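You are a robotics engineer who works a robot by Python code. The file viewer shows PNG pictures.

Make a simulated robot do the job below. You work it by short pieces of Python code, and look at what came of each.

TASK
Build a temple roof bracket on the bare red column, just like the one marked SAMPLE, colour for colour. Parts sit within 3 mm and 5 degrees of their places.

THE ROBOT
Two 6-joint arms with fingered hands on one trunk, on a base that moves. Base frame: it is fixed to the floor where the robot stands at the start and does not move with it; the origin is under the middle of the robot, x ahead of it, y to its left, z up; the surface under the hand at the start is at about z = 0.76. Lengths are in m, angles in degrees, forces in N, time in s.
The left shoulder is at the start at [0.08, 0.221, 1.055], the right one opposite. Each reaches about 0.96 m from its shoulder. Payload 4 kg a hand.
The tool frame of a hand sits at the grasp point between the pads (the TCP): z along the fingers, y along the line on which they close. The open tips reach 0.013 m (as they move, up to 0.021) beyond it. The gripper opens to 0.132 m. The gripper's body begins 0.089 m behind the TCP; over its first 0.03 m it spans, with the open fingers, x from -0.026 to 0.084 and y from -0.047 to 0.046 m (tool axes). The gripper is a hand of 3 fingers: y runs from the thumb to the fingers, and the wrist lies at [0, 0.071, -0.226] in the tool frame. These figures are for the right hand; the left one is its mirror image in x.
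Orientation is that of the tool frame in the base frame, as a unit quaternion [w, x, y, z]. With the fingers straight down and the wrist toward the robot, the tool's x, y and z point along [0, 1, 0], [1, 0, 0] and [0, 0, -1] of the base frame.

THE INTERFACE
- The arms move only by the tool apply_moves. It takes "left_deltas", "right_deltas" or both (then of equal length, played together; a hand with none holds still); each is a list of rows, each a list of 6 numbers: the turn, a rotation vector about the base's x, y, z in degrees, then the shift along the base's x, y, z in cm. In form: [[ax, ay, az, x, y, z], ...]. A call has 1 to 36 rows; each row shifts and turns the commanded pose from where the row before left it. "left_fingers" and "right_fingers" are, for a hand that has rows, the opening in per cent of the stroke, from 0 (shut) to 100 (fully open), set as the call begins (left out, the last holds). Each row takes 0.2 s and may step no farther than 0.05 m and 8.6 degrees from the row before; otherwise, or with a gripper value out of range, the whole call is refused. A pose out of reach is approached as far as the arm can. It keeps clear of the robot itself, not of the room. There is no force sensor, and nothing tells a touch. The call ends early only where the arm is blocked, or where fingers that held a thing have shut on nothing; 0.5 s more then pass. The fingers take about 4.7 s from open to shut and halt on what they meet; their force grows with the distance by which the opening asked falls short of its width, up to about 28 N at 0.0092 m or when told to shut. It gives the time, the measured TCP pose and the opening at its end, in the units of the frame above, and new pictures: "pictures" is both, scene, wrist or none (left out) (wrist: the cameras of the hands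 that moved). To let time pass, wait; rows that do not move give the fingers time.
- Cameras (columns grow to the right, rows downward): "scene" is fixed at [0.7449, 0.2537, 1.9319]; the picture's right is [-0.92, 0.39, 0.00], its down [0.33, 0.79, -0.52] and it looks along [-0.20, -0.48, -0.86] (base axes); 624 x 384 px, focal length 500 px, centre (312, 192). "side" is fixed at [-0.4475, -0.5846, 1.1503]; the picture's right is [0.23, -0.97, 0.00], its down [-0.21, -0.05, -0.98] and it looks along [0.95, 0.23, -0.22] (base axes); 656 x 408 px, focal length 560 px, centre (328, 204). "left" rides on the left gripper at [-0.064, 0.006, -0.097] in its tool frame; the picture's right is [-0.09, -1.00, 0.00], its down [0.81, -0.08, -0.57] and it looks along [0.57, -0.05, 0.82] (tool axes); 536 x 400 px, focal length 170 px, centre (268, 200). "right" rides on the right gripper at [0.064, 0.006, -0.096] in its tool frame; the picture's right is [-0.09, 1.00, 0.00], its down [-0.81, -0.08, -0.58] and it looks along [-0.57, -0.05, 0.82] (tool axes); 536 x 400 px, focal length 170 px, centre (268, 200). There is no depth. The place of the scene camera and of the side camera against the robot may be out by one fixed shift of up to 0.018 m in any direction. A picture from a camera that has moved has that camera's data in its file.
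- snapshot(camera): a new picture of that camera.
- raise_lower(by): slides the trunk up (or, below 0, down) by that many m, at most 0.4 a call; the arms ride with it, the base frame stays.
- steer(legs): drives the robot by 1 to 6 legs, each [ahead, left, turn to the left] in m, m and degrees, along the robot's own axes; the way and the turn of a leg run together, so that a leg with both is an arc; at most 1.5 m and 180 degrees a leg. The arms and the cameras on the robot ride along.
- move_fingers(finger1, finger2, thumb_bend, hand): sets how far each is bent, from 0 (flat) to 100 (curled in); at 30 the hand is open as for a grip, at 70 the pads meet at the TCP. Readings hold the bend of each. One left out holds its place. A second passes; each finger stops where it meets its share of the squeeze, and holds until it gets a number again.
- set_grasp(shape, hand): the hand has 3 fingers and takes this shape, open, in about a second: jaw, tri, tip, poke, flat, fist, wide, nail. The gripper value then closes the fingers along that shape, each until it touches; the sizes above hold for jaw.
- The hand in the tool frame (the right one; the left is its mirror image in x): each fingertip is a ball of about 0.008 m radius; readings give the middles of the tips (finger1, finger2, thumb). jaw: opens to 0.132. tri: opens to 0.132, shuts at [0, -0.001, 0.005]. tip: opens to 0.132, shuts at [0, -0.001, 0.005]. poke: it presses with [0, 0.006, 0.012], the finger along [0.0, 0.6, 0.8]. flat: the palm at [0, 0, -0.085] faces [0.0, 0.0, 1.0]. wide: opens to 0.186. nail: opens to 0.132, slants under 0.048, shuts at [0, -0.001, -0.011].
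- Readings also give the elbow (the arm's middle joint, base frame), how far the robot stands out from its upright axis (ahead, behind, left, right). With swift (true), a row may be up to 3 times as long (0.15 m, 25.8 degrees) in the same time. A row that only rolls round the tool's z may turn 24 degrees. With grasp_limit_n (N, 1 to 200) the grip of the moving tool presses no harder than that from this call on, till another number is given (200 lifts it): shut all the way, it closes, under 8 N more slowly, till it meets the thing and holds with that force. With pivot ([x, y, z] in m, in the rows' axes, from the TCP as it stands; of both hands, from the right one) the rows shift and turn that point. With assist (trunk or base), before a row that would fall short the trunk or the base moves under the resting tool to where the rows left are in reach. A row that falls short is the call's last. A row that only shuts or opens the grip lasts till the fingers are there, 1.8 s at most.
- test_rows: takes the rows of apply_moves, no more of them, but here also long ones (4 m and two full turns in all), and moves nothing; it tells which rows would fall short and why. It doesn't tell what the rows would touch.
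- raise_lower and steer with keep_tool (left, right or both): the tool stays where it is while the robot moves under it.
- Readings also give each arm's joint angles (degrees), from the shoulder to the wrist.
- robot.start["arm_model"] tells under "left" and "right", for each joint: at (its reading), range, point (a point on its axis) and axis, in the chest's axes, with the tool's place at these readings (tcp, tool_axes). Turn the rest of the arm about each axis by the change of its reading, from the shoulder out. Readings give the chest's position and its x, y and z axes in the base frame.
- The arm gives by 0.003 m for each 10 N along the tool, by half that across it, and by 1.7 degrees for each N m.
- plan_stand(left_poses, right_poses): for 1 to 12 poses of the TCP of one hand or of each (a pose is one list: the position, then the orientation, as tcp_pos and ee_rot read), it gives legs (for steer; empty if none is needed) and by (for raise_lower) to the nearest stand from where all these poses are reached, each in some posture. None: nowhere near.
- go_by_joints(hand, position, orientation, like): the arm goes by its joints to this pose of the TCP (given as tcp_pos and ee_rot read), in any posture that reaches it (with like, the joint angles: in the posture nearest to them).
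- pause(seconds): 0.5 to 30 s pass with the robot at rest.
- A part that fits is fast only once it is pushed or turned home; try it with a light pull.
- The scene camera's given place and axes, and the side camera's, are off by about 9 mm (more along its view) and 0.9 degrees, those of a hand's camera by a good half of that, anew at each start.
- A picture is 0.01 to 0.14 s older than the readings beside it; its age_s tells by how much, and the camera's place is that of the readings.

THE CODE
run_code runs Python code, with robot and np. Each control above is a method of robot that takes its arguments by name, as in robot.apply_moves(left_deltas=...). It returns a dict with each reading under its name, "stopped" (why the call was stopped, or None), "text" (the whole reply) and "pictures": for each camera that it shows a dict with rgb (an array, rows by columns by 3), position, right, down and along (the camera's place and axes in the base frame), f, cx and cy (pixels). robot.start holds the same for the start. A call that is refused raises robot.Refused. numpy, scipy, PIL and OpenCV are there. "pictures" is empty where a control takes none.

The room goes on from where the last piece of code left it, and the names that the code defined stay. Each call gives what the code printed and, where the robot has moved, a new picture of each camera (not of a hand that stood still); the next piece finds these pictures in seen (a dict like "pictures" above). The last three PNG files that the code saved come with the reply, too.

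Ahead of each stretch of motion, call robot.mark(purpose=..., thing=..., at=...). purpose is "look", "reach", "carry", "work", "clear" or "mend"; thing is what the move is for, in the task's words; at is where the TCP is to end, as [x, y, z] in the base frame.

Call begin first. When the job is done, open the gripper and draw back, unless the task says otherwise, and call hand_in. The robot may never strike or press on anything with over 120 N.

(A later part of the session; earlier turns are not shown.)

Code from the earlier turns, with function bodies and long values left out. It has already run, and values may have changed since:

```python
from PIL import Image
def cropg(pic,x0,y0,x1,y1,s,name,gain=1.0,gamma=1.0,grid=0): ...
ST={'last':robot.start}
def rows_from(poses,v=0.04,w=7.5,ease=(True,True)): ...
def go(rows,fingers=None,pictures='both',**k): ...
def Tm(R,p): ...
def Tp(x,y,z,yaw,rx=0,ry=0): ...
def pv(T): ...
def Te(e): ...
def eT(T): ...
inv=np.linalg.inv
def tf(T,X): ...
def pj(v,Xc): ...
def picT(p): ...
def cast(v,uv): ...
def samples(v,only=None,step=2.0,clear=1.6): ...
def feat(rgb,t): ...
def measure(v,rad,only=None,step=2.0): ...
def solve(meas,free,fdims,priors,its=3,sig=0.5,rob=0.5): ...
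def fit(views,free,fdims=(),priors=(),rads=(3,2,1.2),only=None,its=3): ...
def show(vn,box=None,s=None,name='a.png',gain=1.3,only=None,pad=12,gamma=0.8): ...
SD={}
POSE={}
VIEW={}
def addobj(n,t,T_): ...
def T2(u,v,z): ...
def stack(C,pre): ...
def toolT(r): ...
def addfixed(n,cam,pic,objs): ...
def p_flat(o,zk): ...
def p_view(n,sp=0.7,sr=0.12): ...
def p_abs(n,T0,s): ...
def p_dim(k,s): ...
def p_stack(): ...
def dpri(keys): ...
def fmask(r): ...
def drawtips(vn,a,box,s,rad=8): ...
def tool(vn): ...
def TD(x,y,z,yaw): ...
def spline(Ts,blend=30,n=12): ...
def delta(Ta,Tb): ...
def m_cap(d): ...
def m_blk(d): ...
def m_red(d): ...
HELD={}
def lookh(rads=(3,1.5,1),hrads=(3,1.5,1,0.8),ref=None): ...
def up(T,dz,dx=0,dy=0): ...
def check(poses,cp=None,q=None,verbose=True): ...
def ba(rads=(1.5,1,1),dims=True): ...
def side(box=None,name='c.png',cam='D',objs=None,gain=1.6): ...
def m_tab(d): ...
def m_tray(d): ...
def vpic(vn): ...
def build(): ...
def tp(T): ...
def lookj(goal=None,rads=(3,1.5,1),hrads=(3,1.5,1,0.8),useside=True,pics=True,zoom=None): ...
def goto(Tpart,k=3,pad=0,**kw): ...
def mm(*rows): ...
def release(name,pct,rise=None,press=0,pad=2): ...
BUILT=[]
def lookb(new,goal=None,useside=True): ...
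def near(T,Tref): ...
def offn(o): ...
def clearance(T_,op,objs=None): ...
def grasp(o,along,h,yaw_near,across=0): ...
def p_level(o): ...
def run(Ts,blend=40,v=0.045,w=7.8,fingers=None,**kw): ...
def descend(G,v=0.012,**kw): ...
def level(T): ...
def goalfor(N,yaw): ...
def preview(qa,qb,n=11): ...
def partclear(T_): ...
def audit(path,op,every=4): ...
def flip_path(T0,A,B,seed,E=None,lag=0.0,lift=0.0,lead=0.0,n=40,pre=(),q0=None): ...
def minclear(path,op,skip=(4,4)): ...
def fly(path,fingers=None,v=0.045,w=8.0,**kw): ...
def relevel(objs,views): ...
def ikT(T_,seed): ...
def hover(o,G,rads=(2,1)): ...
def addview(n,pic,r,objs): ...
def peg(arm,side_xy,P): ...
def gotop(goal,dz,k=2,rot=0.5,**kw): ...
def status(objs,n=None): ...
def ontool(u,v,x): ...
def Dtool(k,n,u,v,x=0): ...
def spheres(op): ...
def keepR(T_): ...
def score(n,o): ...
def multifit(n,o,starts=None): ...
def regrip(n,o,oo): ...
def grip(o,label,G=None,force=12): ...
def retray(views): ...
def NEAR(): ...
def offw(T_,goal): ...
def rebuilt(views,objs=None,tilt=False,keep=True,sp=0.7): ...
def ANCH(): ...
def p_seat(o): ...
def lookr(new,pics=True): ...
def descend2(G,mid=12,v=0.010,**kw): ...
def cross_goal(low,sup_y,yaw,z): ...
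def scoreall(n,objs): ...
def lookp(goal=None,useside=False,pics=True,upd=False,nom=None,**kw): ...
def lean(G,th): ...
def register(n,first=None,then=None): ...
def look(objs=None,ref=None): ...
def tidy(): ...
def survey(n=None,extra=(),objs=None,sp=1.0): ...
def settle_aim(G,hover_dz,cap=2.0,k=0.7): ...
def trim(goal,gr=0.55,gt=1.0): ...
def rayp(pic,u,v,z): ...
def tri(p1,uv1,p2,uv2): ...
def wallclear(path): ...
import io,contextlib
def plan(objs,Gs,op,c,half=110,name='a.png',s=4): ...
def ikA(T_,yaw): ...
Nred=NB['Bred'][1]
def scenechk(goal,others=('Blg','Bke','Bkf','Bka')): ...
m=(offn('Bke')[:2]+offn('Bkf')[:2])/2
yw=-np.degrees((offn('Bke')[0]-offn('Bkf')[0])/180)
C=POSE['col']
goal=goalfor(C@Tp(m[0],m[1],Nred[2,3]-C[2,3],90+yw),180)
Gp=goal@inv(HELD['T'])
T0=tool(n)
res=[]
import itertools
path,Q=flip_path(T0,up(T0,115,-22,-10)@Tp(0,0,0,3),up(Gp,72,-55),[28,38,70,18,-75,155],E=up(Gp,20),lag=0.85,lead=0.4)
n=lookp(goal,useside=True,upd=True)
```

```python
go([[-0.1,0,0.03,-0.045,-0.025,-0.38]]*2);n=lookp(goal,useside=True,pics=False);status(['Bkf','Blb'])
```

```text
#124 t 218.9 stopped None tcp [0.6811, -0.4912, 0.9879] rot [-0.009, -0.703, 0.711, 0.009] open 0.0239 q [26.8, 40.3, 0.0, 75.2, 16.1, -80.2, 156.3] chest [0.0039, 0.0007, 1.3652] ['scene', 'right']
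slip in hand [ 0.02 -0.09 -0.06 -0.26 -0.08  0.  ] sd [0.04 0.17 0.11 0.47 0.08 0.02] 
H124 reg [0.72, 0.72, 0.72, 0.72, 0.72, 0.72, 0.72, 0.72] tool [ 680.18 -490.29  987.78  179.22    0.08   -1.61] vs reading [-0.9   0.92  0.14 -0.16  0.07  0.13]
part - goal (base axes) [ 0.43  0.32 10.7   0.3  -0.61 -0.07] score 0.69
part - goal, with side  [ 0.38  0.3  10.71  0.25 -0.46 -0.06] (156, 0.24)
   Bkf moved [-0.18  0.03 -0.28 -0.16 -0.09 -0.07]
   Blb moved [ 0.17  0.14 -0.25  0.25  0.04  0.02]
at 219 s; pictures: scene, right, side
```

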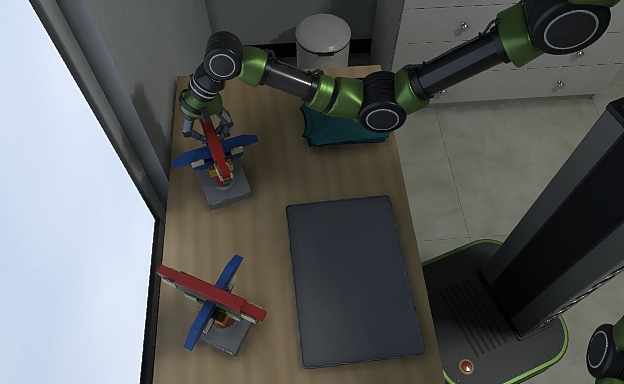

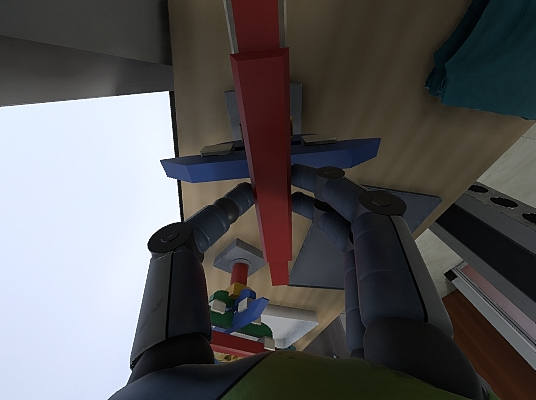

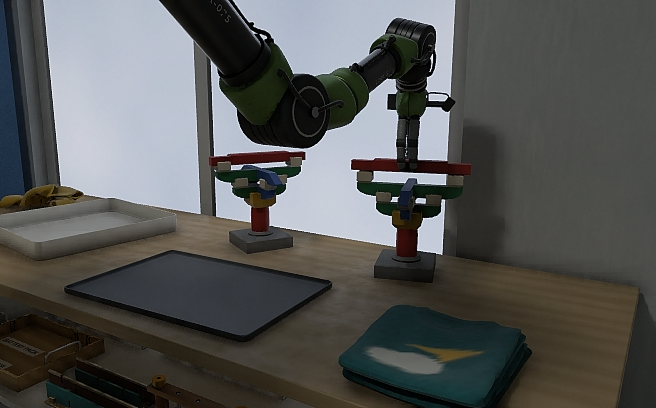

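```python
go(mm((-0.15,-0.15,-2.0),(0,0,-2.0)));n=lookp(goal,useside=True);status(['Bkf','Bke','Blb','Blg'])
```

```text
#125 t 220.1 stopped None tcp [0.6796, -0.4902, 0.9821] rot [-0.009, -0.703, 0.711, 0.009] open 0.0239 q [26.8, 40.0, 0.0, 75.1, 16.2, -79.8, 156.1] chest [0.0039, 0.0007, 1.3652] ['scene', 'right']
slip in hand [ 0.   -0.27  0.16 -0.75  0.04  0.04] sd [0.04 0.17 0.11 0.48 0.08 0.02] 
H125 reg [0.72, 0.72, 0.72, 0.72, 0.72, 0.72, 0.72, 0.72] tool [ 679.61 -490.22  983.26  179.24    0.06   -1.64] vs reading [ 0.02  0.02 -1.16 -0.18  0.05  0.11]
part - goal (base axes) [ 0.06  0.38  6.34  0.22 -1.19 -0.  ] score 0.67
part - goal, with side  [ 0.03  0.35  6.38  0.14 -1.09  0.  ] (135, 0.17)
   Bkf moved [-0.14 -0.19 -0.2  -0.3  -0.09 -0.3 ]
   Bke moved [ 0.17 -0.05 -0.36 -0.02 -0.23  0.58]
   Blb moved [ 0.1   0.09 -0.17  0.18  0.04  0.01]
   Blg moved [ 0.31 -0.21 -0.18  0.31  0.11 -0.59]
at 220 s; pictures: scene, right, side, a.png, b.png
```

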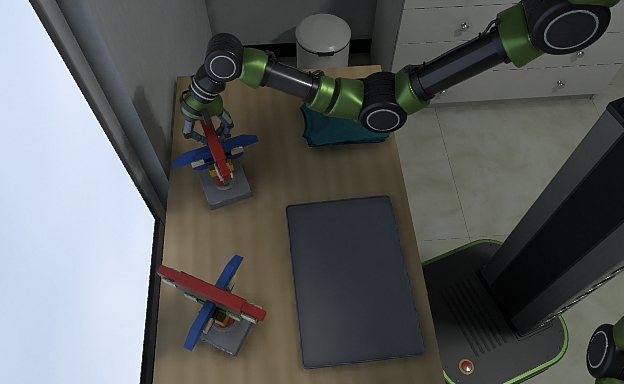

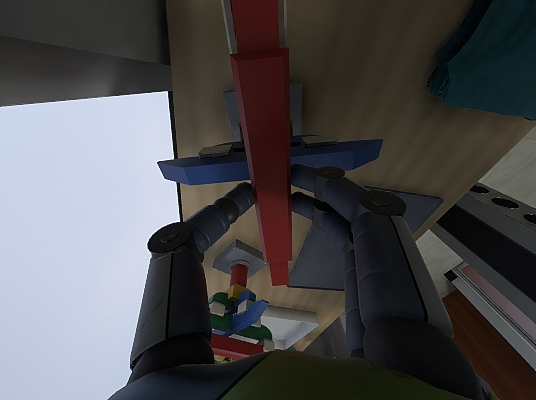

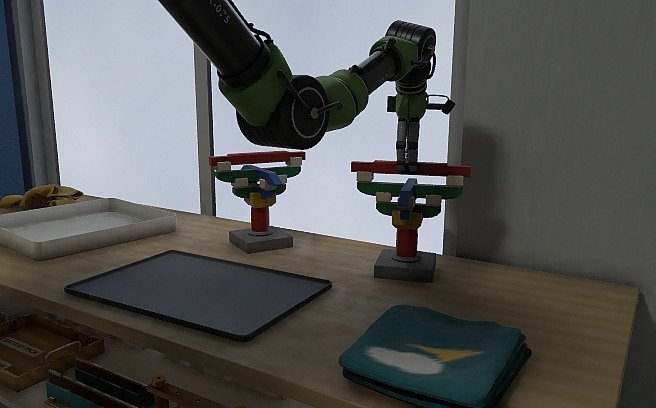

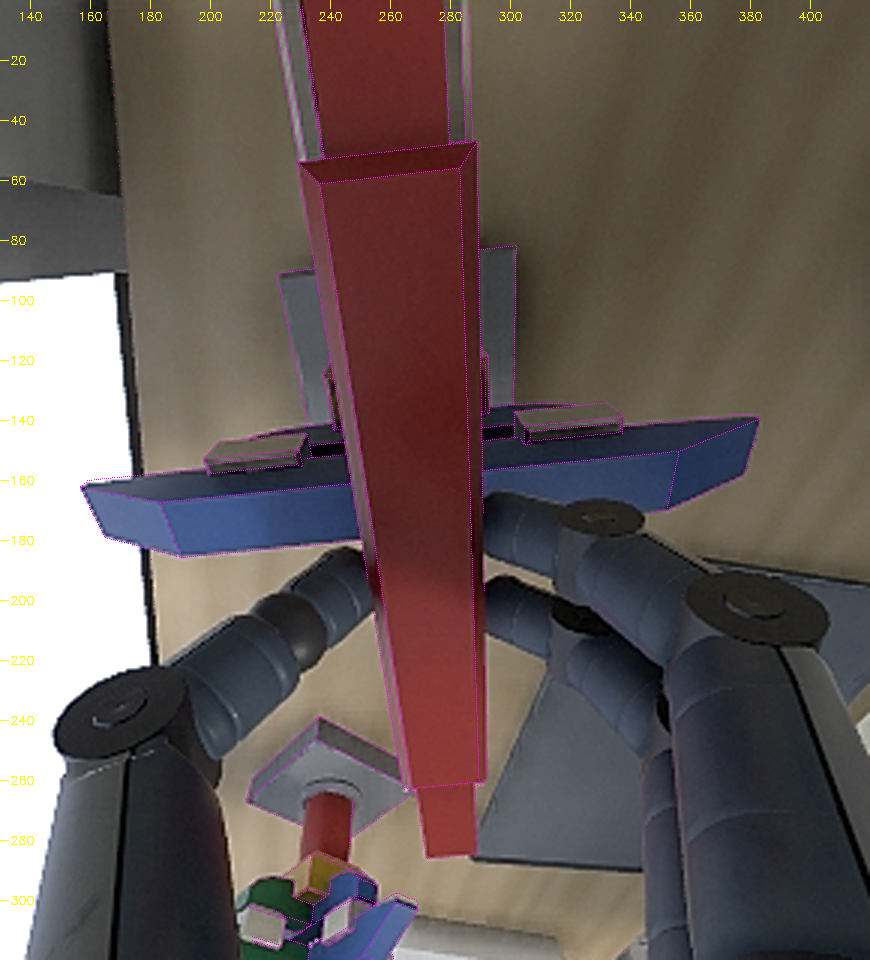

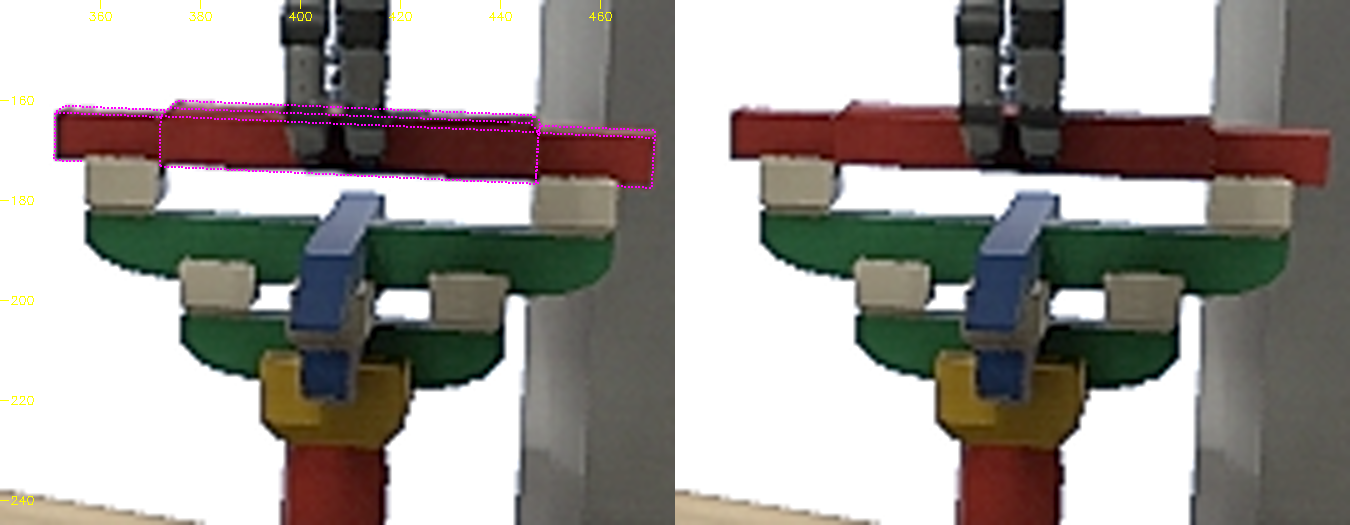

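```python
go(mm((0.1,0,-3.0),(0,0,-2.7)));n=lookp(goal,useside=True,nom='Bred');status(['Bkf','Bke','Blb'])
```

```text
#126 t 220.9 stopped None tcp [0.6783, -0.4913, 0.9779] rot [-0.009, -0.703, 0.711, 0.009] open 0.0239 q [26.9, 39.6, 0.0, 74.9, 16.2, -79.2, 155.9] chest [0.0039, 0.0007, 1.3652] ['scene', 'right']
slip in hand [ 0.03  0.04  0.05  0.15 -0.04 -0.  ] sd [0.04 0.17 0.11 0.47 0.08 0.02] 
H126 reg [0.64, 0.64, 0.64, 0.64, 0.64, 0.64, 0.64, 0.64] tool [ 678.7  -490.38  978.3   179.21    0.07   -1.6 ] vs reading [-0.93 -0.38 -0.41 -0.15  0.05  0.14]
part - goal (base axes) [-0.91  0.23  1.44  0.17 -0.98 -0.03] score 0.7
part - goal, with side  [-1.12  0.18  1.45  0.14 -0.83 -0.05] (142, 0.19)
part - nominal [-1.31 -0.32  1.45  0.14 -0.83 -0.22]
   Bkf moved [-0.32  0.42 -0.45 -0.15 -0.38 -0.49]
   Bke moved [-0.42 -0.04 -0.28  0.18  0.12  1.11]
   Blb moved [ 0.09  0.08 -0.16  0.14  0.06  0.03]
at 221 s; pictures: scene, right, side, a.png, b.png
```

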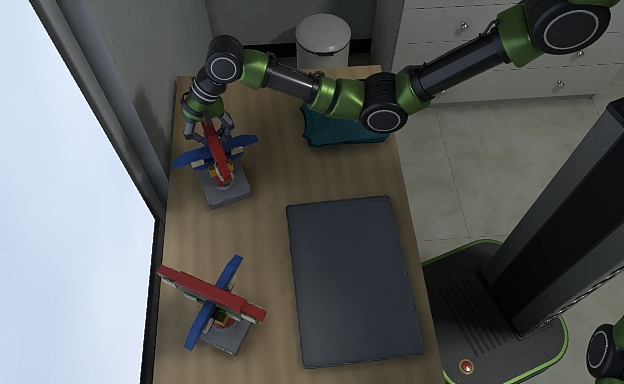

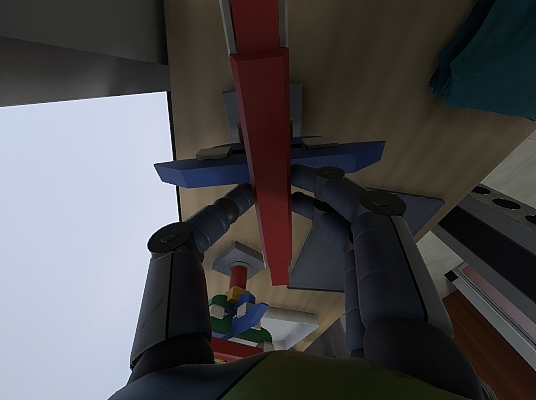

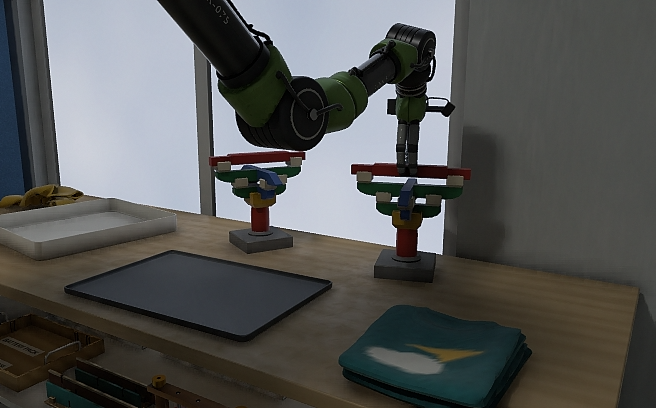

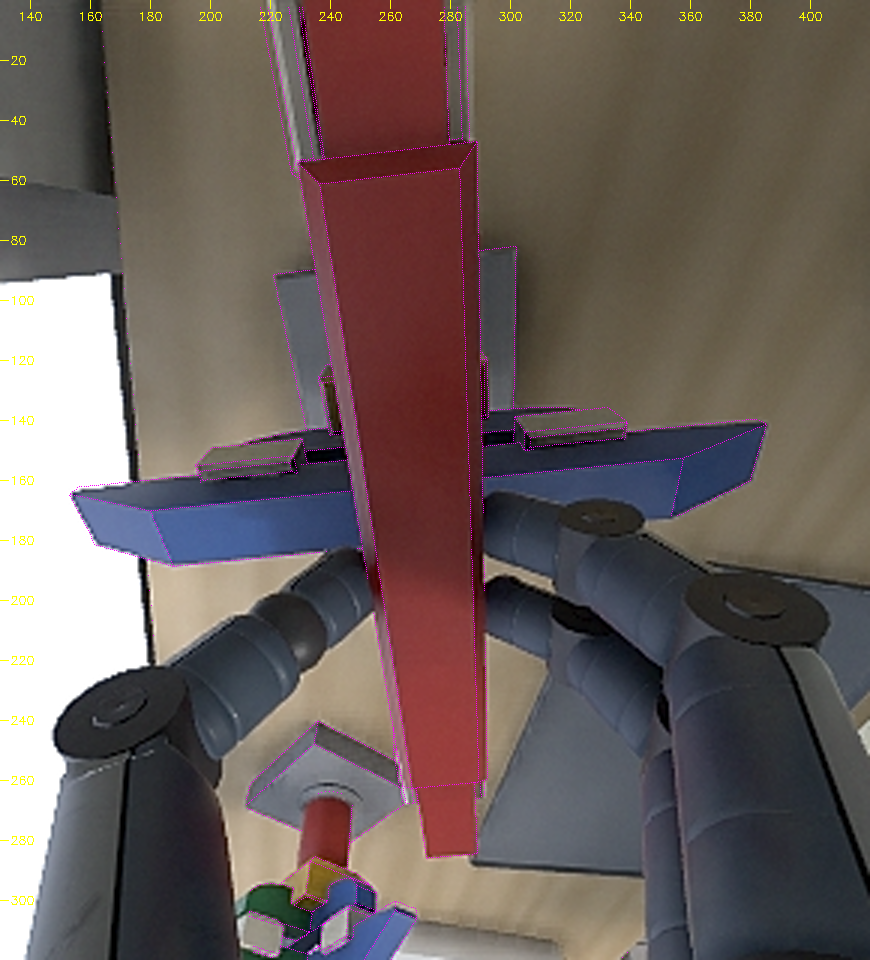

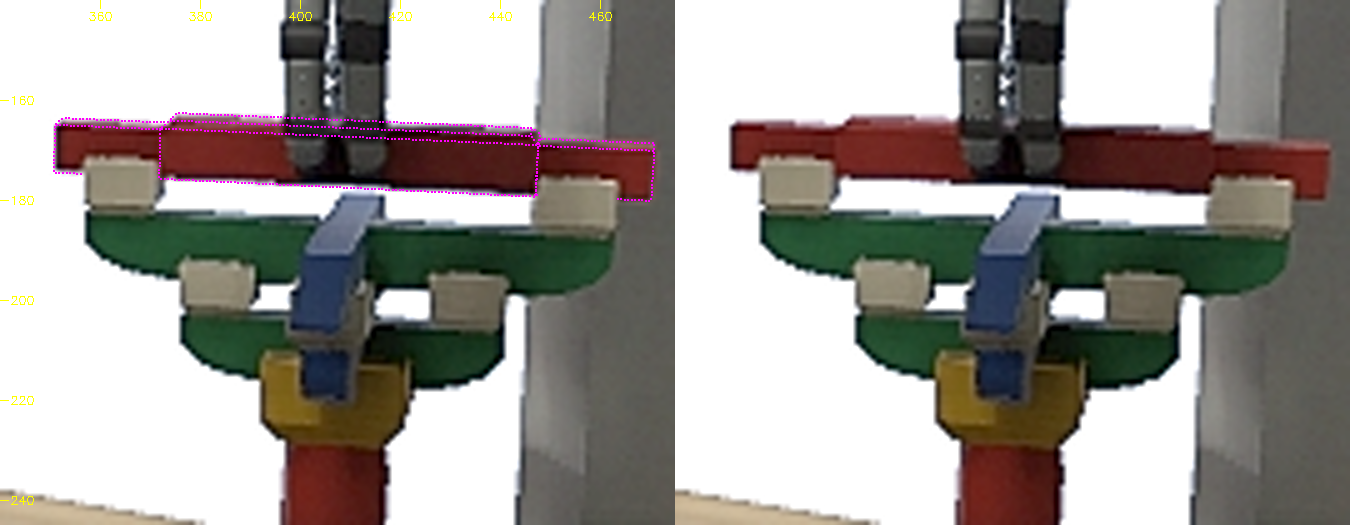

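```python
go(mm((0.45,0,-0.6),(0.3,0,-0.7)));n=lookp(goal,useside=True,nom='Bred',pics=False);status(['Bkf','Bke','Blb'])
```

```text
#127 t 221.5 stopped None tcp [0.6817, -0.4908, 0.9771] rot [-0.01, -0.702, 0.712, 0.009] open 0.0239 q [26.8, 39.7, 0.0, 74.5, 16.2, -79.0, 155.9] chest [0.0039, 0.0007, 1.3652] ['scene', 'right']
slip in hand [ 0.01 -0.09  0.1  -0.3  -0.   -0.01] sd [0.04 0.17 0.11 0.48 0.08 0.02] 
H127 reg [0.63, 0.63, 0.63, 0.63, 0.63, 0.63, 0.63, 0.63] tool [ 679.48 -490.47  977.8   179.18    0.07   -1.61] vs reading [-0.3   2.24 -0.64 -0.07 -0.03  0.01]
part - goal (base axes) [-0.1   0.12  0.98  0.14 -1.11 -0.07] score 0.69
part - goal, with side  [-0.26  0.11  0.94  0.11 -0.94 -0.07] (137, 0.16)
part - nominal [-0.45 -0.4   0.94  0.11 -0.94 -0.24]
   Bkf moved [ 0.01  0.46 -0.4  -0.15 -0.   -0.09]
   Bke moved [-0.38 -0.32 -0.29  0.08 -0.24  0.68]
   Blb moved [ 0.02  0.09 -0.17  0.19  0.07  0.01]
at 222 s; pictures: scene, side
```

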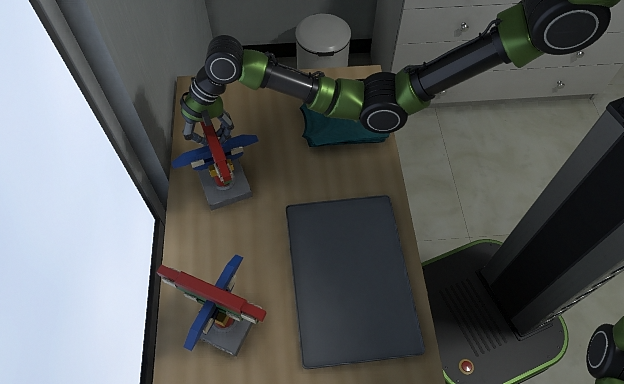

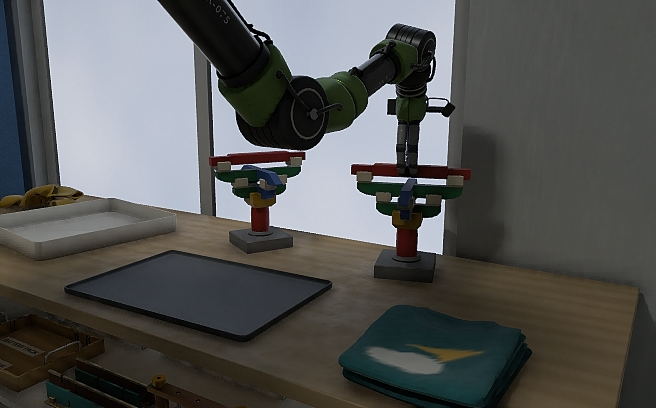

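```python
go(mm((0,0,-0.5),(0,0,-0.4)));n=lookp(goal,useside=True,nom='Bred',pics=False)
release('Bred',32,rise=45,pad=2);n=lookr('Bred')
```

```text
#128 t 222.2 stopped None tcp [0.6821, -0.4905, 0.9768] rot [-0.01, -0.703, 0.711, 0.01] open 0.0239 q [26.8, 39.7, 0.0, 74.4, 16.2, -78.9, 155.9] chest [0.0039, 0.0007, 1.3652] ['scene', 'right']
slip in hand [ 0.    0.06 -0.01  0.13 -0.06 -0.02] sd [0.04 0.17 0.11 0.48 0.08 0.02] 
H128 reg [0.69, 0.69, 0.69, 0.69, 0.69, 0.69, 0.69, 0.69] tool [ 680.45 -490.21  977.34  179.26    0.07   -1.65] vs reading [-0.27  1.66 -0.5  -0.03  0.06  0.1 ]
part - goal (base axes) [ 0.73  0.37  0.47  0.18 -0.76 -0.  ] score 0.69
part - goal, with side  [ 0.76  0.36  0.45  0.13 -0.8  -0.  ] (140, 0.15)
part - nominal [ 0.58 -0.15  0.45  0.13 -0.8  -0.17]
#129 t 224.8 stopped None tcp [0.6804, -0.4895, 1.0211] rot [-0.01, -0.703, 0.711, 0.01] open 0.0417 q [26.8, 42.3, 0.0, 77.4, 16.0, -84.4, 157.4] chest [0.0038, 0.0008, 1.3652] ['scene', 'right']
H129 reg [0.68, 0.68, 0.68, 0.68, 0.68, 0.68, 0.68, 0.68] tool [ 680.27 -490.42 1021.39  179.26    0.07   -1.66] vs reading [ 0.92  0.13 -0.29 -0.04  0.06  0.09]
   Bcap off nominal [-0.07  0.19 -0.    0.01 -0.    0.37] change [ 0.04  0.19 -0.    0.2 ] sd [0.22 0.18 0.48]
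   Bsg off nominal [-0.29 -0.57 -0.04  0.01 -0.01 -0.4 ] change [-0.03  0.01  0.01 -0.04] sd [0.26 0.29 1.13]
   Bkb off nominal [-0.54 -0.63 -0.02  0.01 -0.01  0.04] change [-0.01 -0.07 -0.    0.44] sd [0.28 0.29 1.31]
   Bka off nominal [-0.29 -0.63 -0.03  0.01 -0.01  0.82] change [-0.02 -0.02 -0.01  0.31] sd [0.26 0.29 1.29]
   Bsb off nominal [ 0.19  0.16  0.01  0.01 -0.   -0.01] change [ 0.02 -0.03 -0.   -0.01] sd [0.3  0.16 0.24]
   Bkc off nominal [ 0.1   0.23 -0.01  0.01 -0.   -0.21] change [ 0.04 -0.08  0.   -0.12] sd [0.24 0.2  0.91]
   Bkd off nominal [ 0.26  0.4  -0.02  0.01 -0.01 -0.22] change [-0.02 -0.04 -0.   -0.08] sd [0.25 0.14 0.71]
   Blg off nominal [-0.49 -0.33 -0.06  0.01 -0.   -0.08] change [-0.04  0.04 -0.   -0.02] sd [0.23 0.29 0.74]
   Bkf off nominal [-0.36 -0.23 -0.1   0.01 -0.01 -0.24] change [-0.12 -0.07  0.02 -0.02] sd [0.13 0.13 0.2 ]
   Bke off nominal [ 0.17 -0.54 -0.06  0.01 -0.   -0.48] change [ 0.13  0.05  0.04 -0.35] sd [0.25 0.24 1.11]
   Blb off nominal [ 0.07 -0.13 -0.09  0.02 -0.01 -0.14] change [-0.07 -0.04  0.02  0.  ] sd [0.14 0.11 0.05]
   Bred off nominal [ 0.41  0.   -0.14 -0.01 -0.01 -0.15] change [-0.11 -0.06  0.03 -0.01] sd [0.11 0.11 0.04]
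  scores {'Bcap': 0.31, 'Bsg': 0.0, 'Bkb': 0.0, 'Bka': 0.0, 'Bsb': 0.78, 'Bkc': 0.73, 'Bkd': 0.45, 'Blg': 0.0, 'Bkf': 0.91, 'Bke': 0.35, 'Blb': 0.75, 'Bred': 0.65}
free fit Bred [ 0.76 -0.01 -0.19 -0.05 -0.97 -0.16] sd [0.06 0.19 0.11 0.51 0.09 0.03]
at 225 s; pictures: scene, right, side, a.png, b.png
```

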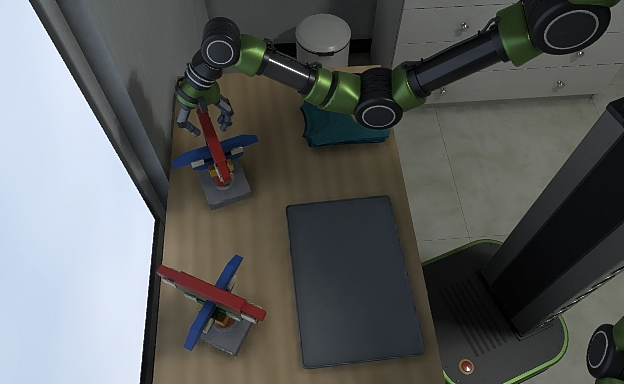

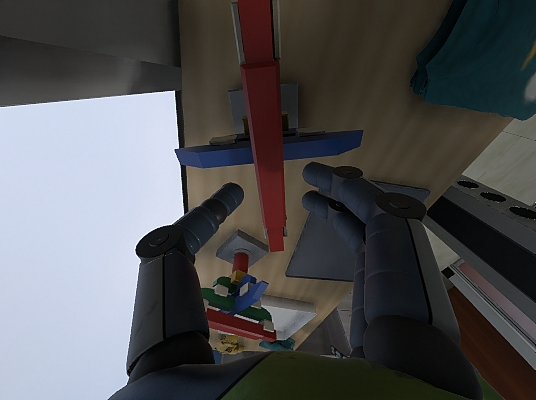

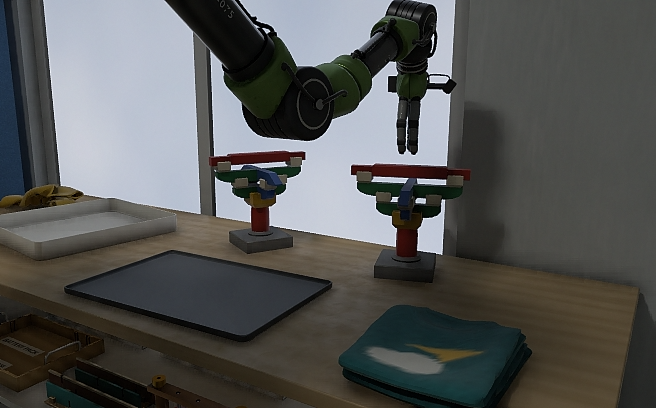

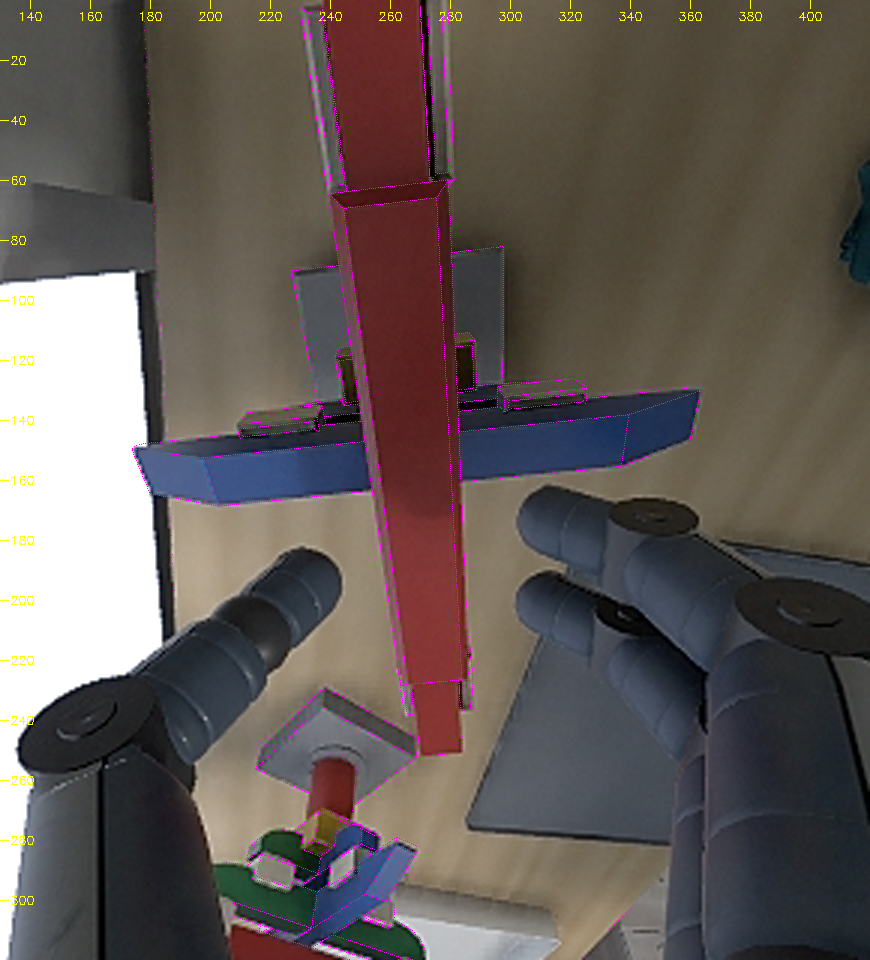

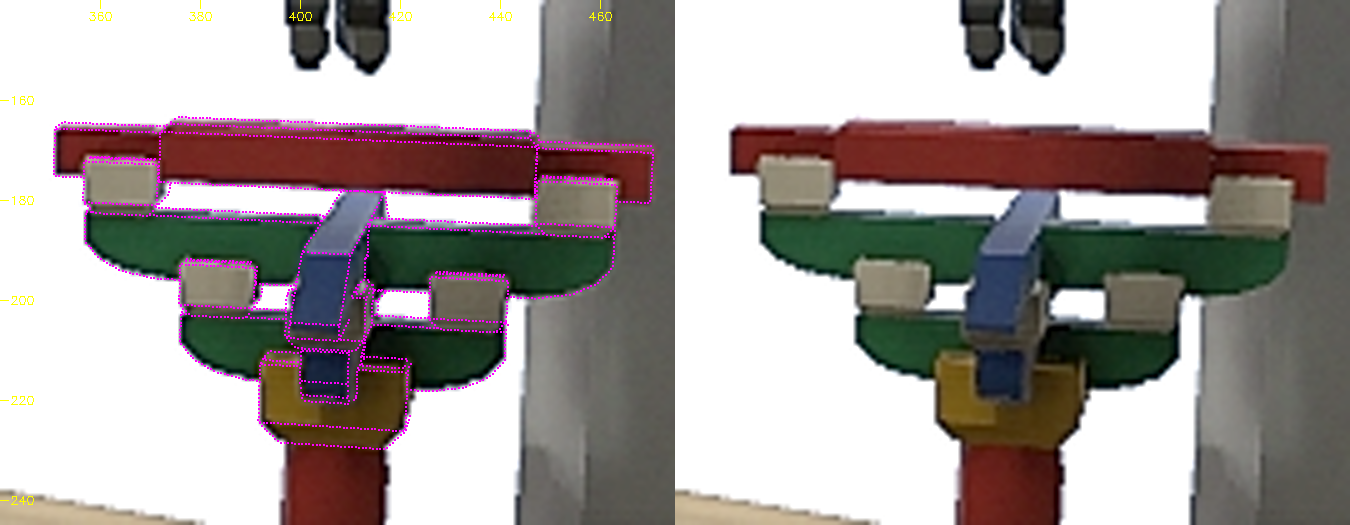

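```python
T0=tool(ST['view']);E_=up(T0,25,-190,10);W=[T0,up(T0,22,-50,0),E_];path=spline(W,30);b=minclear(path,60,(0,0));minclear(path,132,(10,0));Q=check(path)
assert b[0][1][0]>20
robot.mark(purpose='clear',thing='finished roof bracket',at=list(E_[:3,3]/1000))
r=run(W,blend=30,v=0.035,fingers=100);print(r['right_opening'])
```

```text
[('Bred', (32.3, 'th')), ('Blb', (62.8, 'th')), ('Blg', (69.1, 'th')), ('Bke', (73.4, 'f2')), ('Bkf', (77.6, 'f1'))] []
[('Bred', (44.4, 'th')), ('Blb', (71.8, 'th')), ('Blg', (82.3, 'th')), ('Bkc', (89.0, 'th')), ('Bke', (89.7, 'th'))] []
bad 0 of 34 min [  27.   23.   77.   16. -106.  157.] max [ 37.  42. 117.  22. -84. 158.] end [  37.   23.  117.   22. -106.  157.]
bad 0 of 34 min [  27.   23.   77.   16. -106.  157.] max [ 37.  42. 117.  22. -84. 158.] end [  37.   23.  117.   22. -106.  157.]
8 every row is in reach
#130 t 226.9 stopped None tcp [0.489, -0.481, 1.0482] rot [-0.01, -0.702, 0.712, 0.009] open 0.1309 q [37.2, 23.3, 0.0, 117.4, 22.8, -106.6, 156.8] chest [0.0039, -0.0007, 1.3651] ['scene', 'right']
0.1309
at 227 s; pictures: scene, right, side
```

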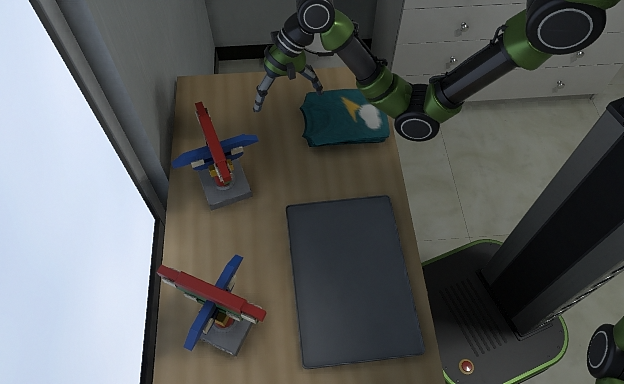

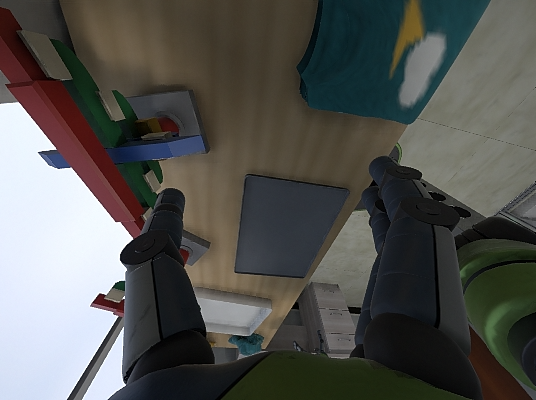

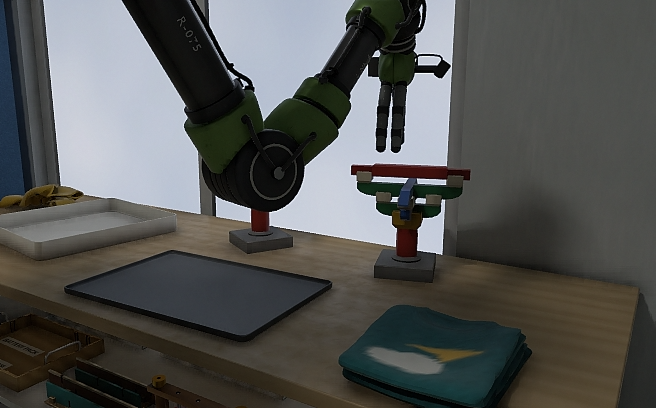

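```python
n=look(ref=ANCH());kD='D'+n[1:];kS='S'+n[1:]
addfixed(kD,'D',robot.snapshot(camera='side')['pictures']['side'],VIEW[n]['objs']);addfixed(kS,'S',robot.snapshot(camera='scene')['pictures']['scene'],VIEW[n]['objs'])
for o in BUILT:
    K=POSE[o].copy()
    for k in (kD,kS): VIEW[k]['skip']=[x for x in VIEW[k]['objs'] if x!=o]
    st=fit([n,kD,kS],[o],[],[p_abs(o,K,[2,2,2,2,2,2])],only=[o],rads=(2,1.2,1));print(o,offn(o),'sd',SD[o].round(1),sum(v[0] for v in st.values()));POSE[o]=K
for o in ('Xred','Xlb','Xcol','col','tray'):
    K=POSE[o].copy();VIEW[kS]['skip']=[x for x in VIEW[kS]['objs'] if x!=o]
    try: fit([kS],[o],[],[p_abs(o,K,[3,3,.1,.1,.1,2])],only=[o],rads=(2,1));print(o,'moved since start',offw(POSE[o],K)[[0,1,5]])
    except Exception as e: print(o,e)
    POSE[o]=K
VIEW[kS]['skip']=[]
s0=robot.start['pictures']['scene']['rgb'];s1=VIEW[kS]['rgb']
Image.fromarray(np.hstack([s0[40:384,130:470],s1[40:384,130:470]])).resize((1360,688),Image.LANCZOS).save('a.png')
Image.fromarray(np.hstack([cropg(VIEW['D129'],195,140,325,285,5,None,1.6,0.8),cropg(VIEW[kD],345,140,475,285,5,None,1.6,0.8)])).save('b.png')
Image.fromarray(np.array(cropg(VIEW[n],0,0,260,260,4,None,1.8,0.75))).save('c.png')
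```

```text
H130 reg [0.59, 0.59, 0.59, 0.48, 0.59, 0.59, 0.59, 0.59] tool [ 489.32 -481.53 1048.85  179.22    0.08   -1.5 ] vs reading [ 0.53 -0.31 -0.66  0.04 -0.01 -0.03]
Bcap [-0.08  0.43 -0.15  0.55  0.05  0.38] sd [0.5 0.5 0.4 0.9 1.1 0.7] 63
Bsg [-0.12 -0.85 -0.18 -0.14  0.21 -0.44] sd [0.3 0.3 0.3 0.8 0.4 0.3] 78
Bkb [-0.56 -0.73 -0.33 -0.18  0.72 -0.65] sd [0.6 0.4 0.4 0.7 1.2 1.1] 94
Bka [-0.08 -0.64 -0.37  0.52  0.42  0.59] sd [0.5 0.5 0.5 1.4 1.3 1.1] 52
Bsb [-0.08 -0.32 -0.44  0.19  0.2  -0.24] sd [0.6 0.6 0.7 1.1 0.8 0.5] 45
Bkc [ 0.23  0.39 -0.39 -0.68  0.07  0.02] sd [0.8 0.9 1.  1.9 1.7 1.7] 19
Bkd [ 0.56 -0.37 -0.61 -1.05  0.86 -0.02] sd [0.6 0.3 0.4 0.9 1.4 0.7] 55
Blg [-0.18 -0.57 -0.23 -0.18  0.12 -0.28] sd [0.2 0.3 0.2 0.4 0.2 0.2] 180
Bkf [-0.58 -0.75 -0.33  0.3   0.43 -0.02] sd [0.3 0.3 0.3 0.4 0.6 0.7] 155
Bke [-0.36 -0.33 -0.47 -0.3   0.06  0.61] sd [0.6 0.8 0.4 1.7 1.5 1.4] 33
Blb [ 0.36 -0.36 -0.52  0.29 -0.01 -0.15] sd [0.2 0.1 0.1 0.3 0.1 0.1] 264
Bred [ 1.04 -0.63 -0.48  0.04 -0.08 -0.12] sd [0.1 0.1 0.1 0.2 0.1 0.1] 588
Xred moved since start [ 0.07 -0.04 -0.02]
Xlb moved since start [-0.02  0.08 -0.  ]
Xcol moved since start [-0.13 -0.37  0.07]
col moved since start [0.   0.18 0.07]
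tray moved since start [ 2.1   2.98 -0.13]
at 227 s; pictures: a.png, b.png, c.png
```

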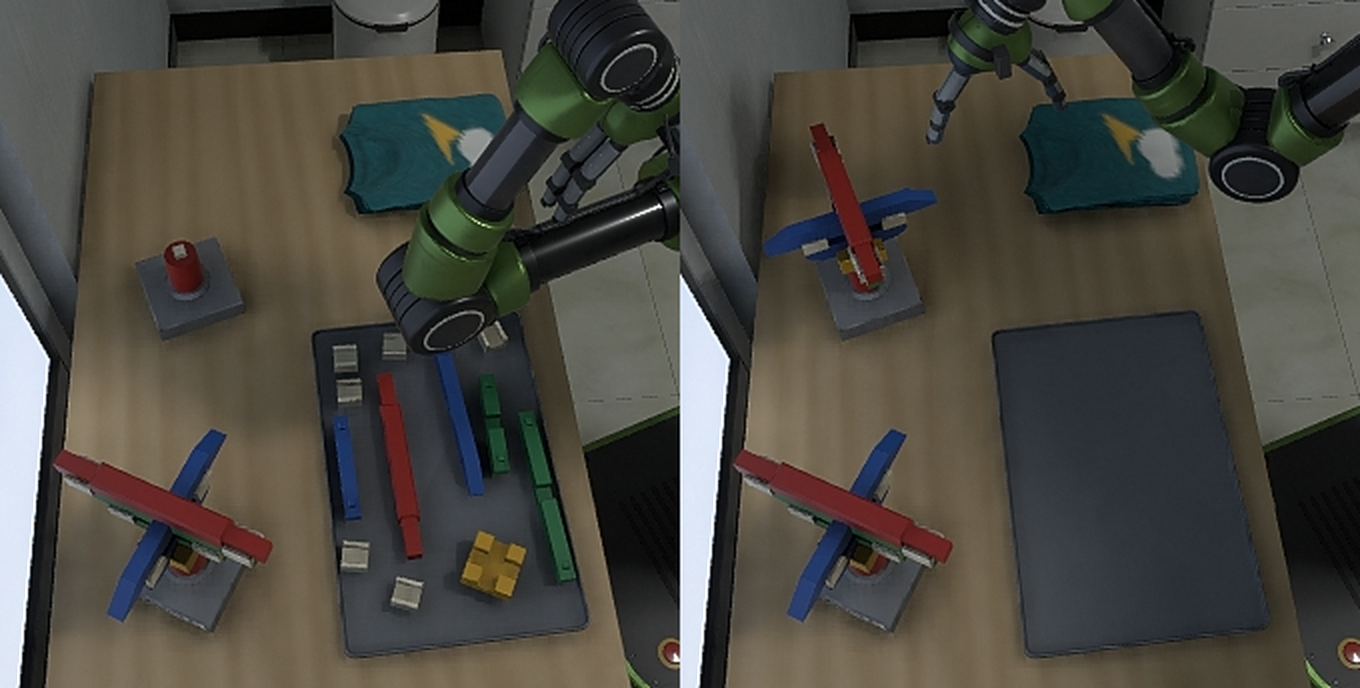

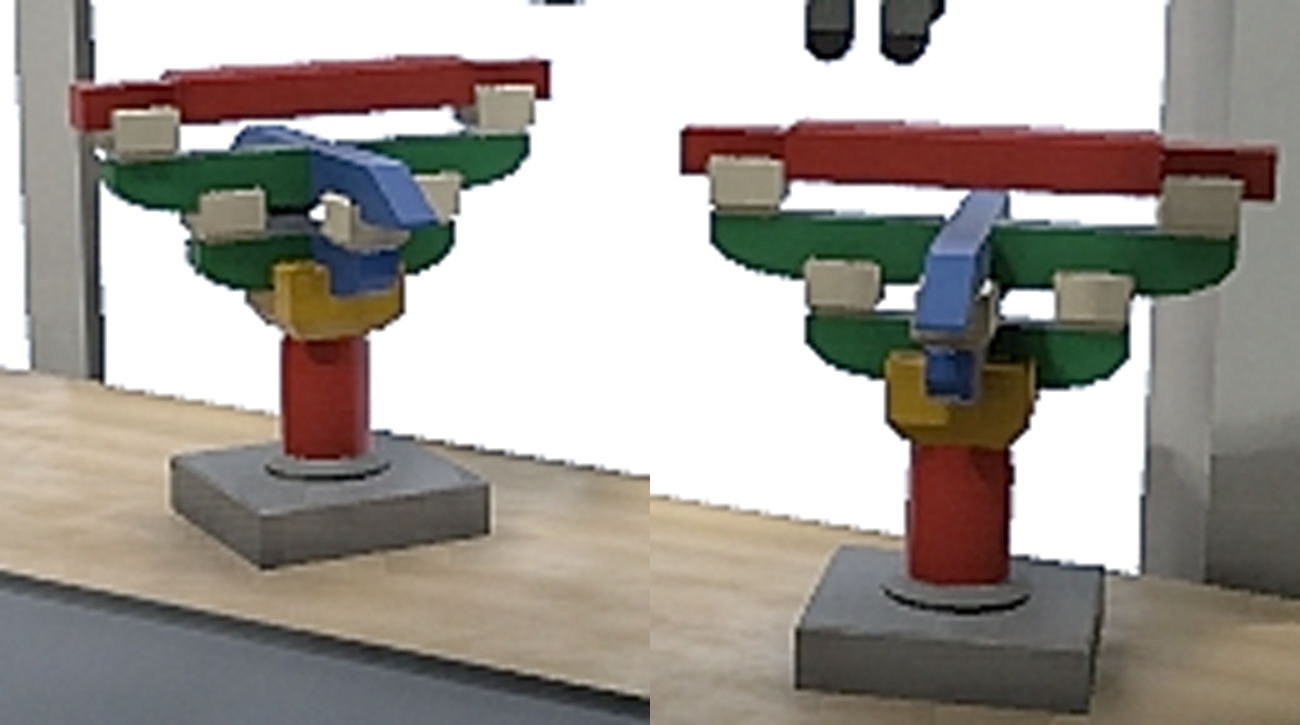

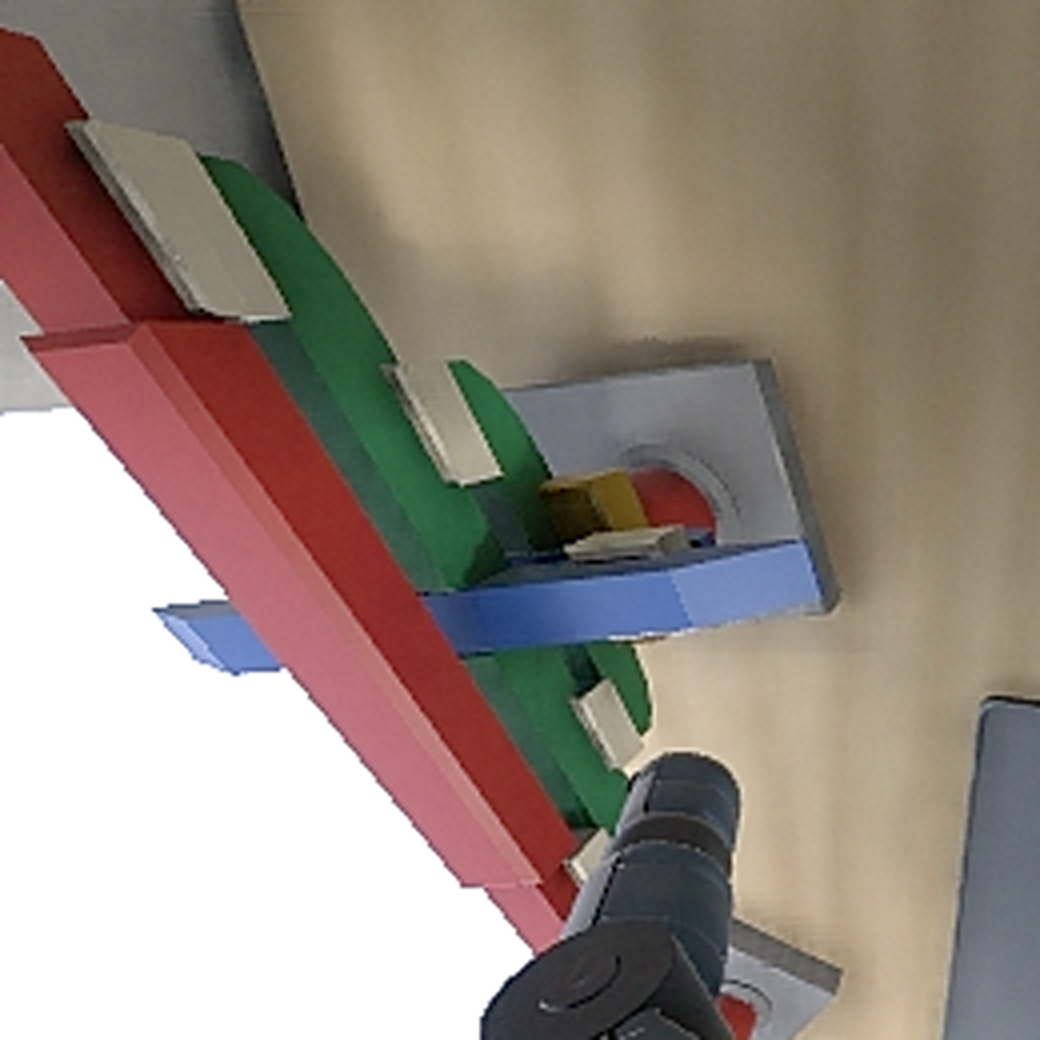

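Request:
hand_in()

```text
Handed in.
```

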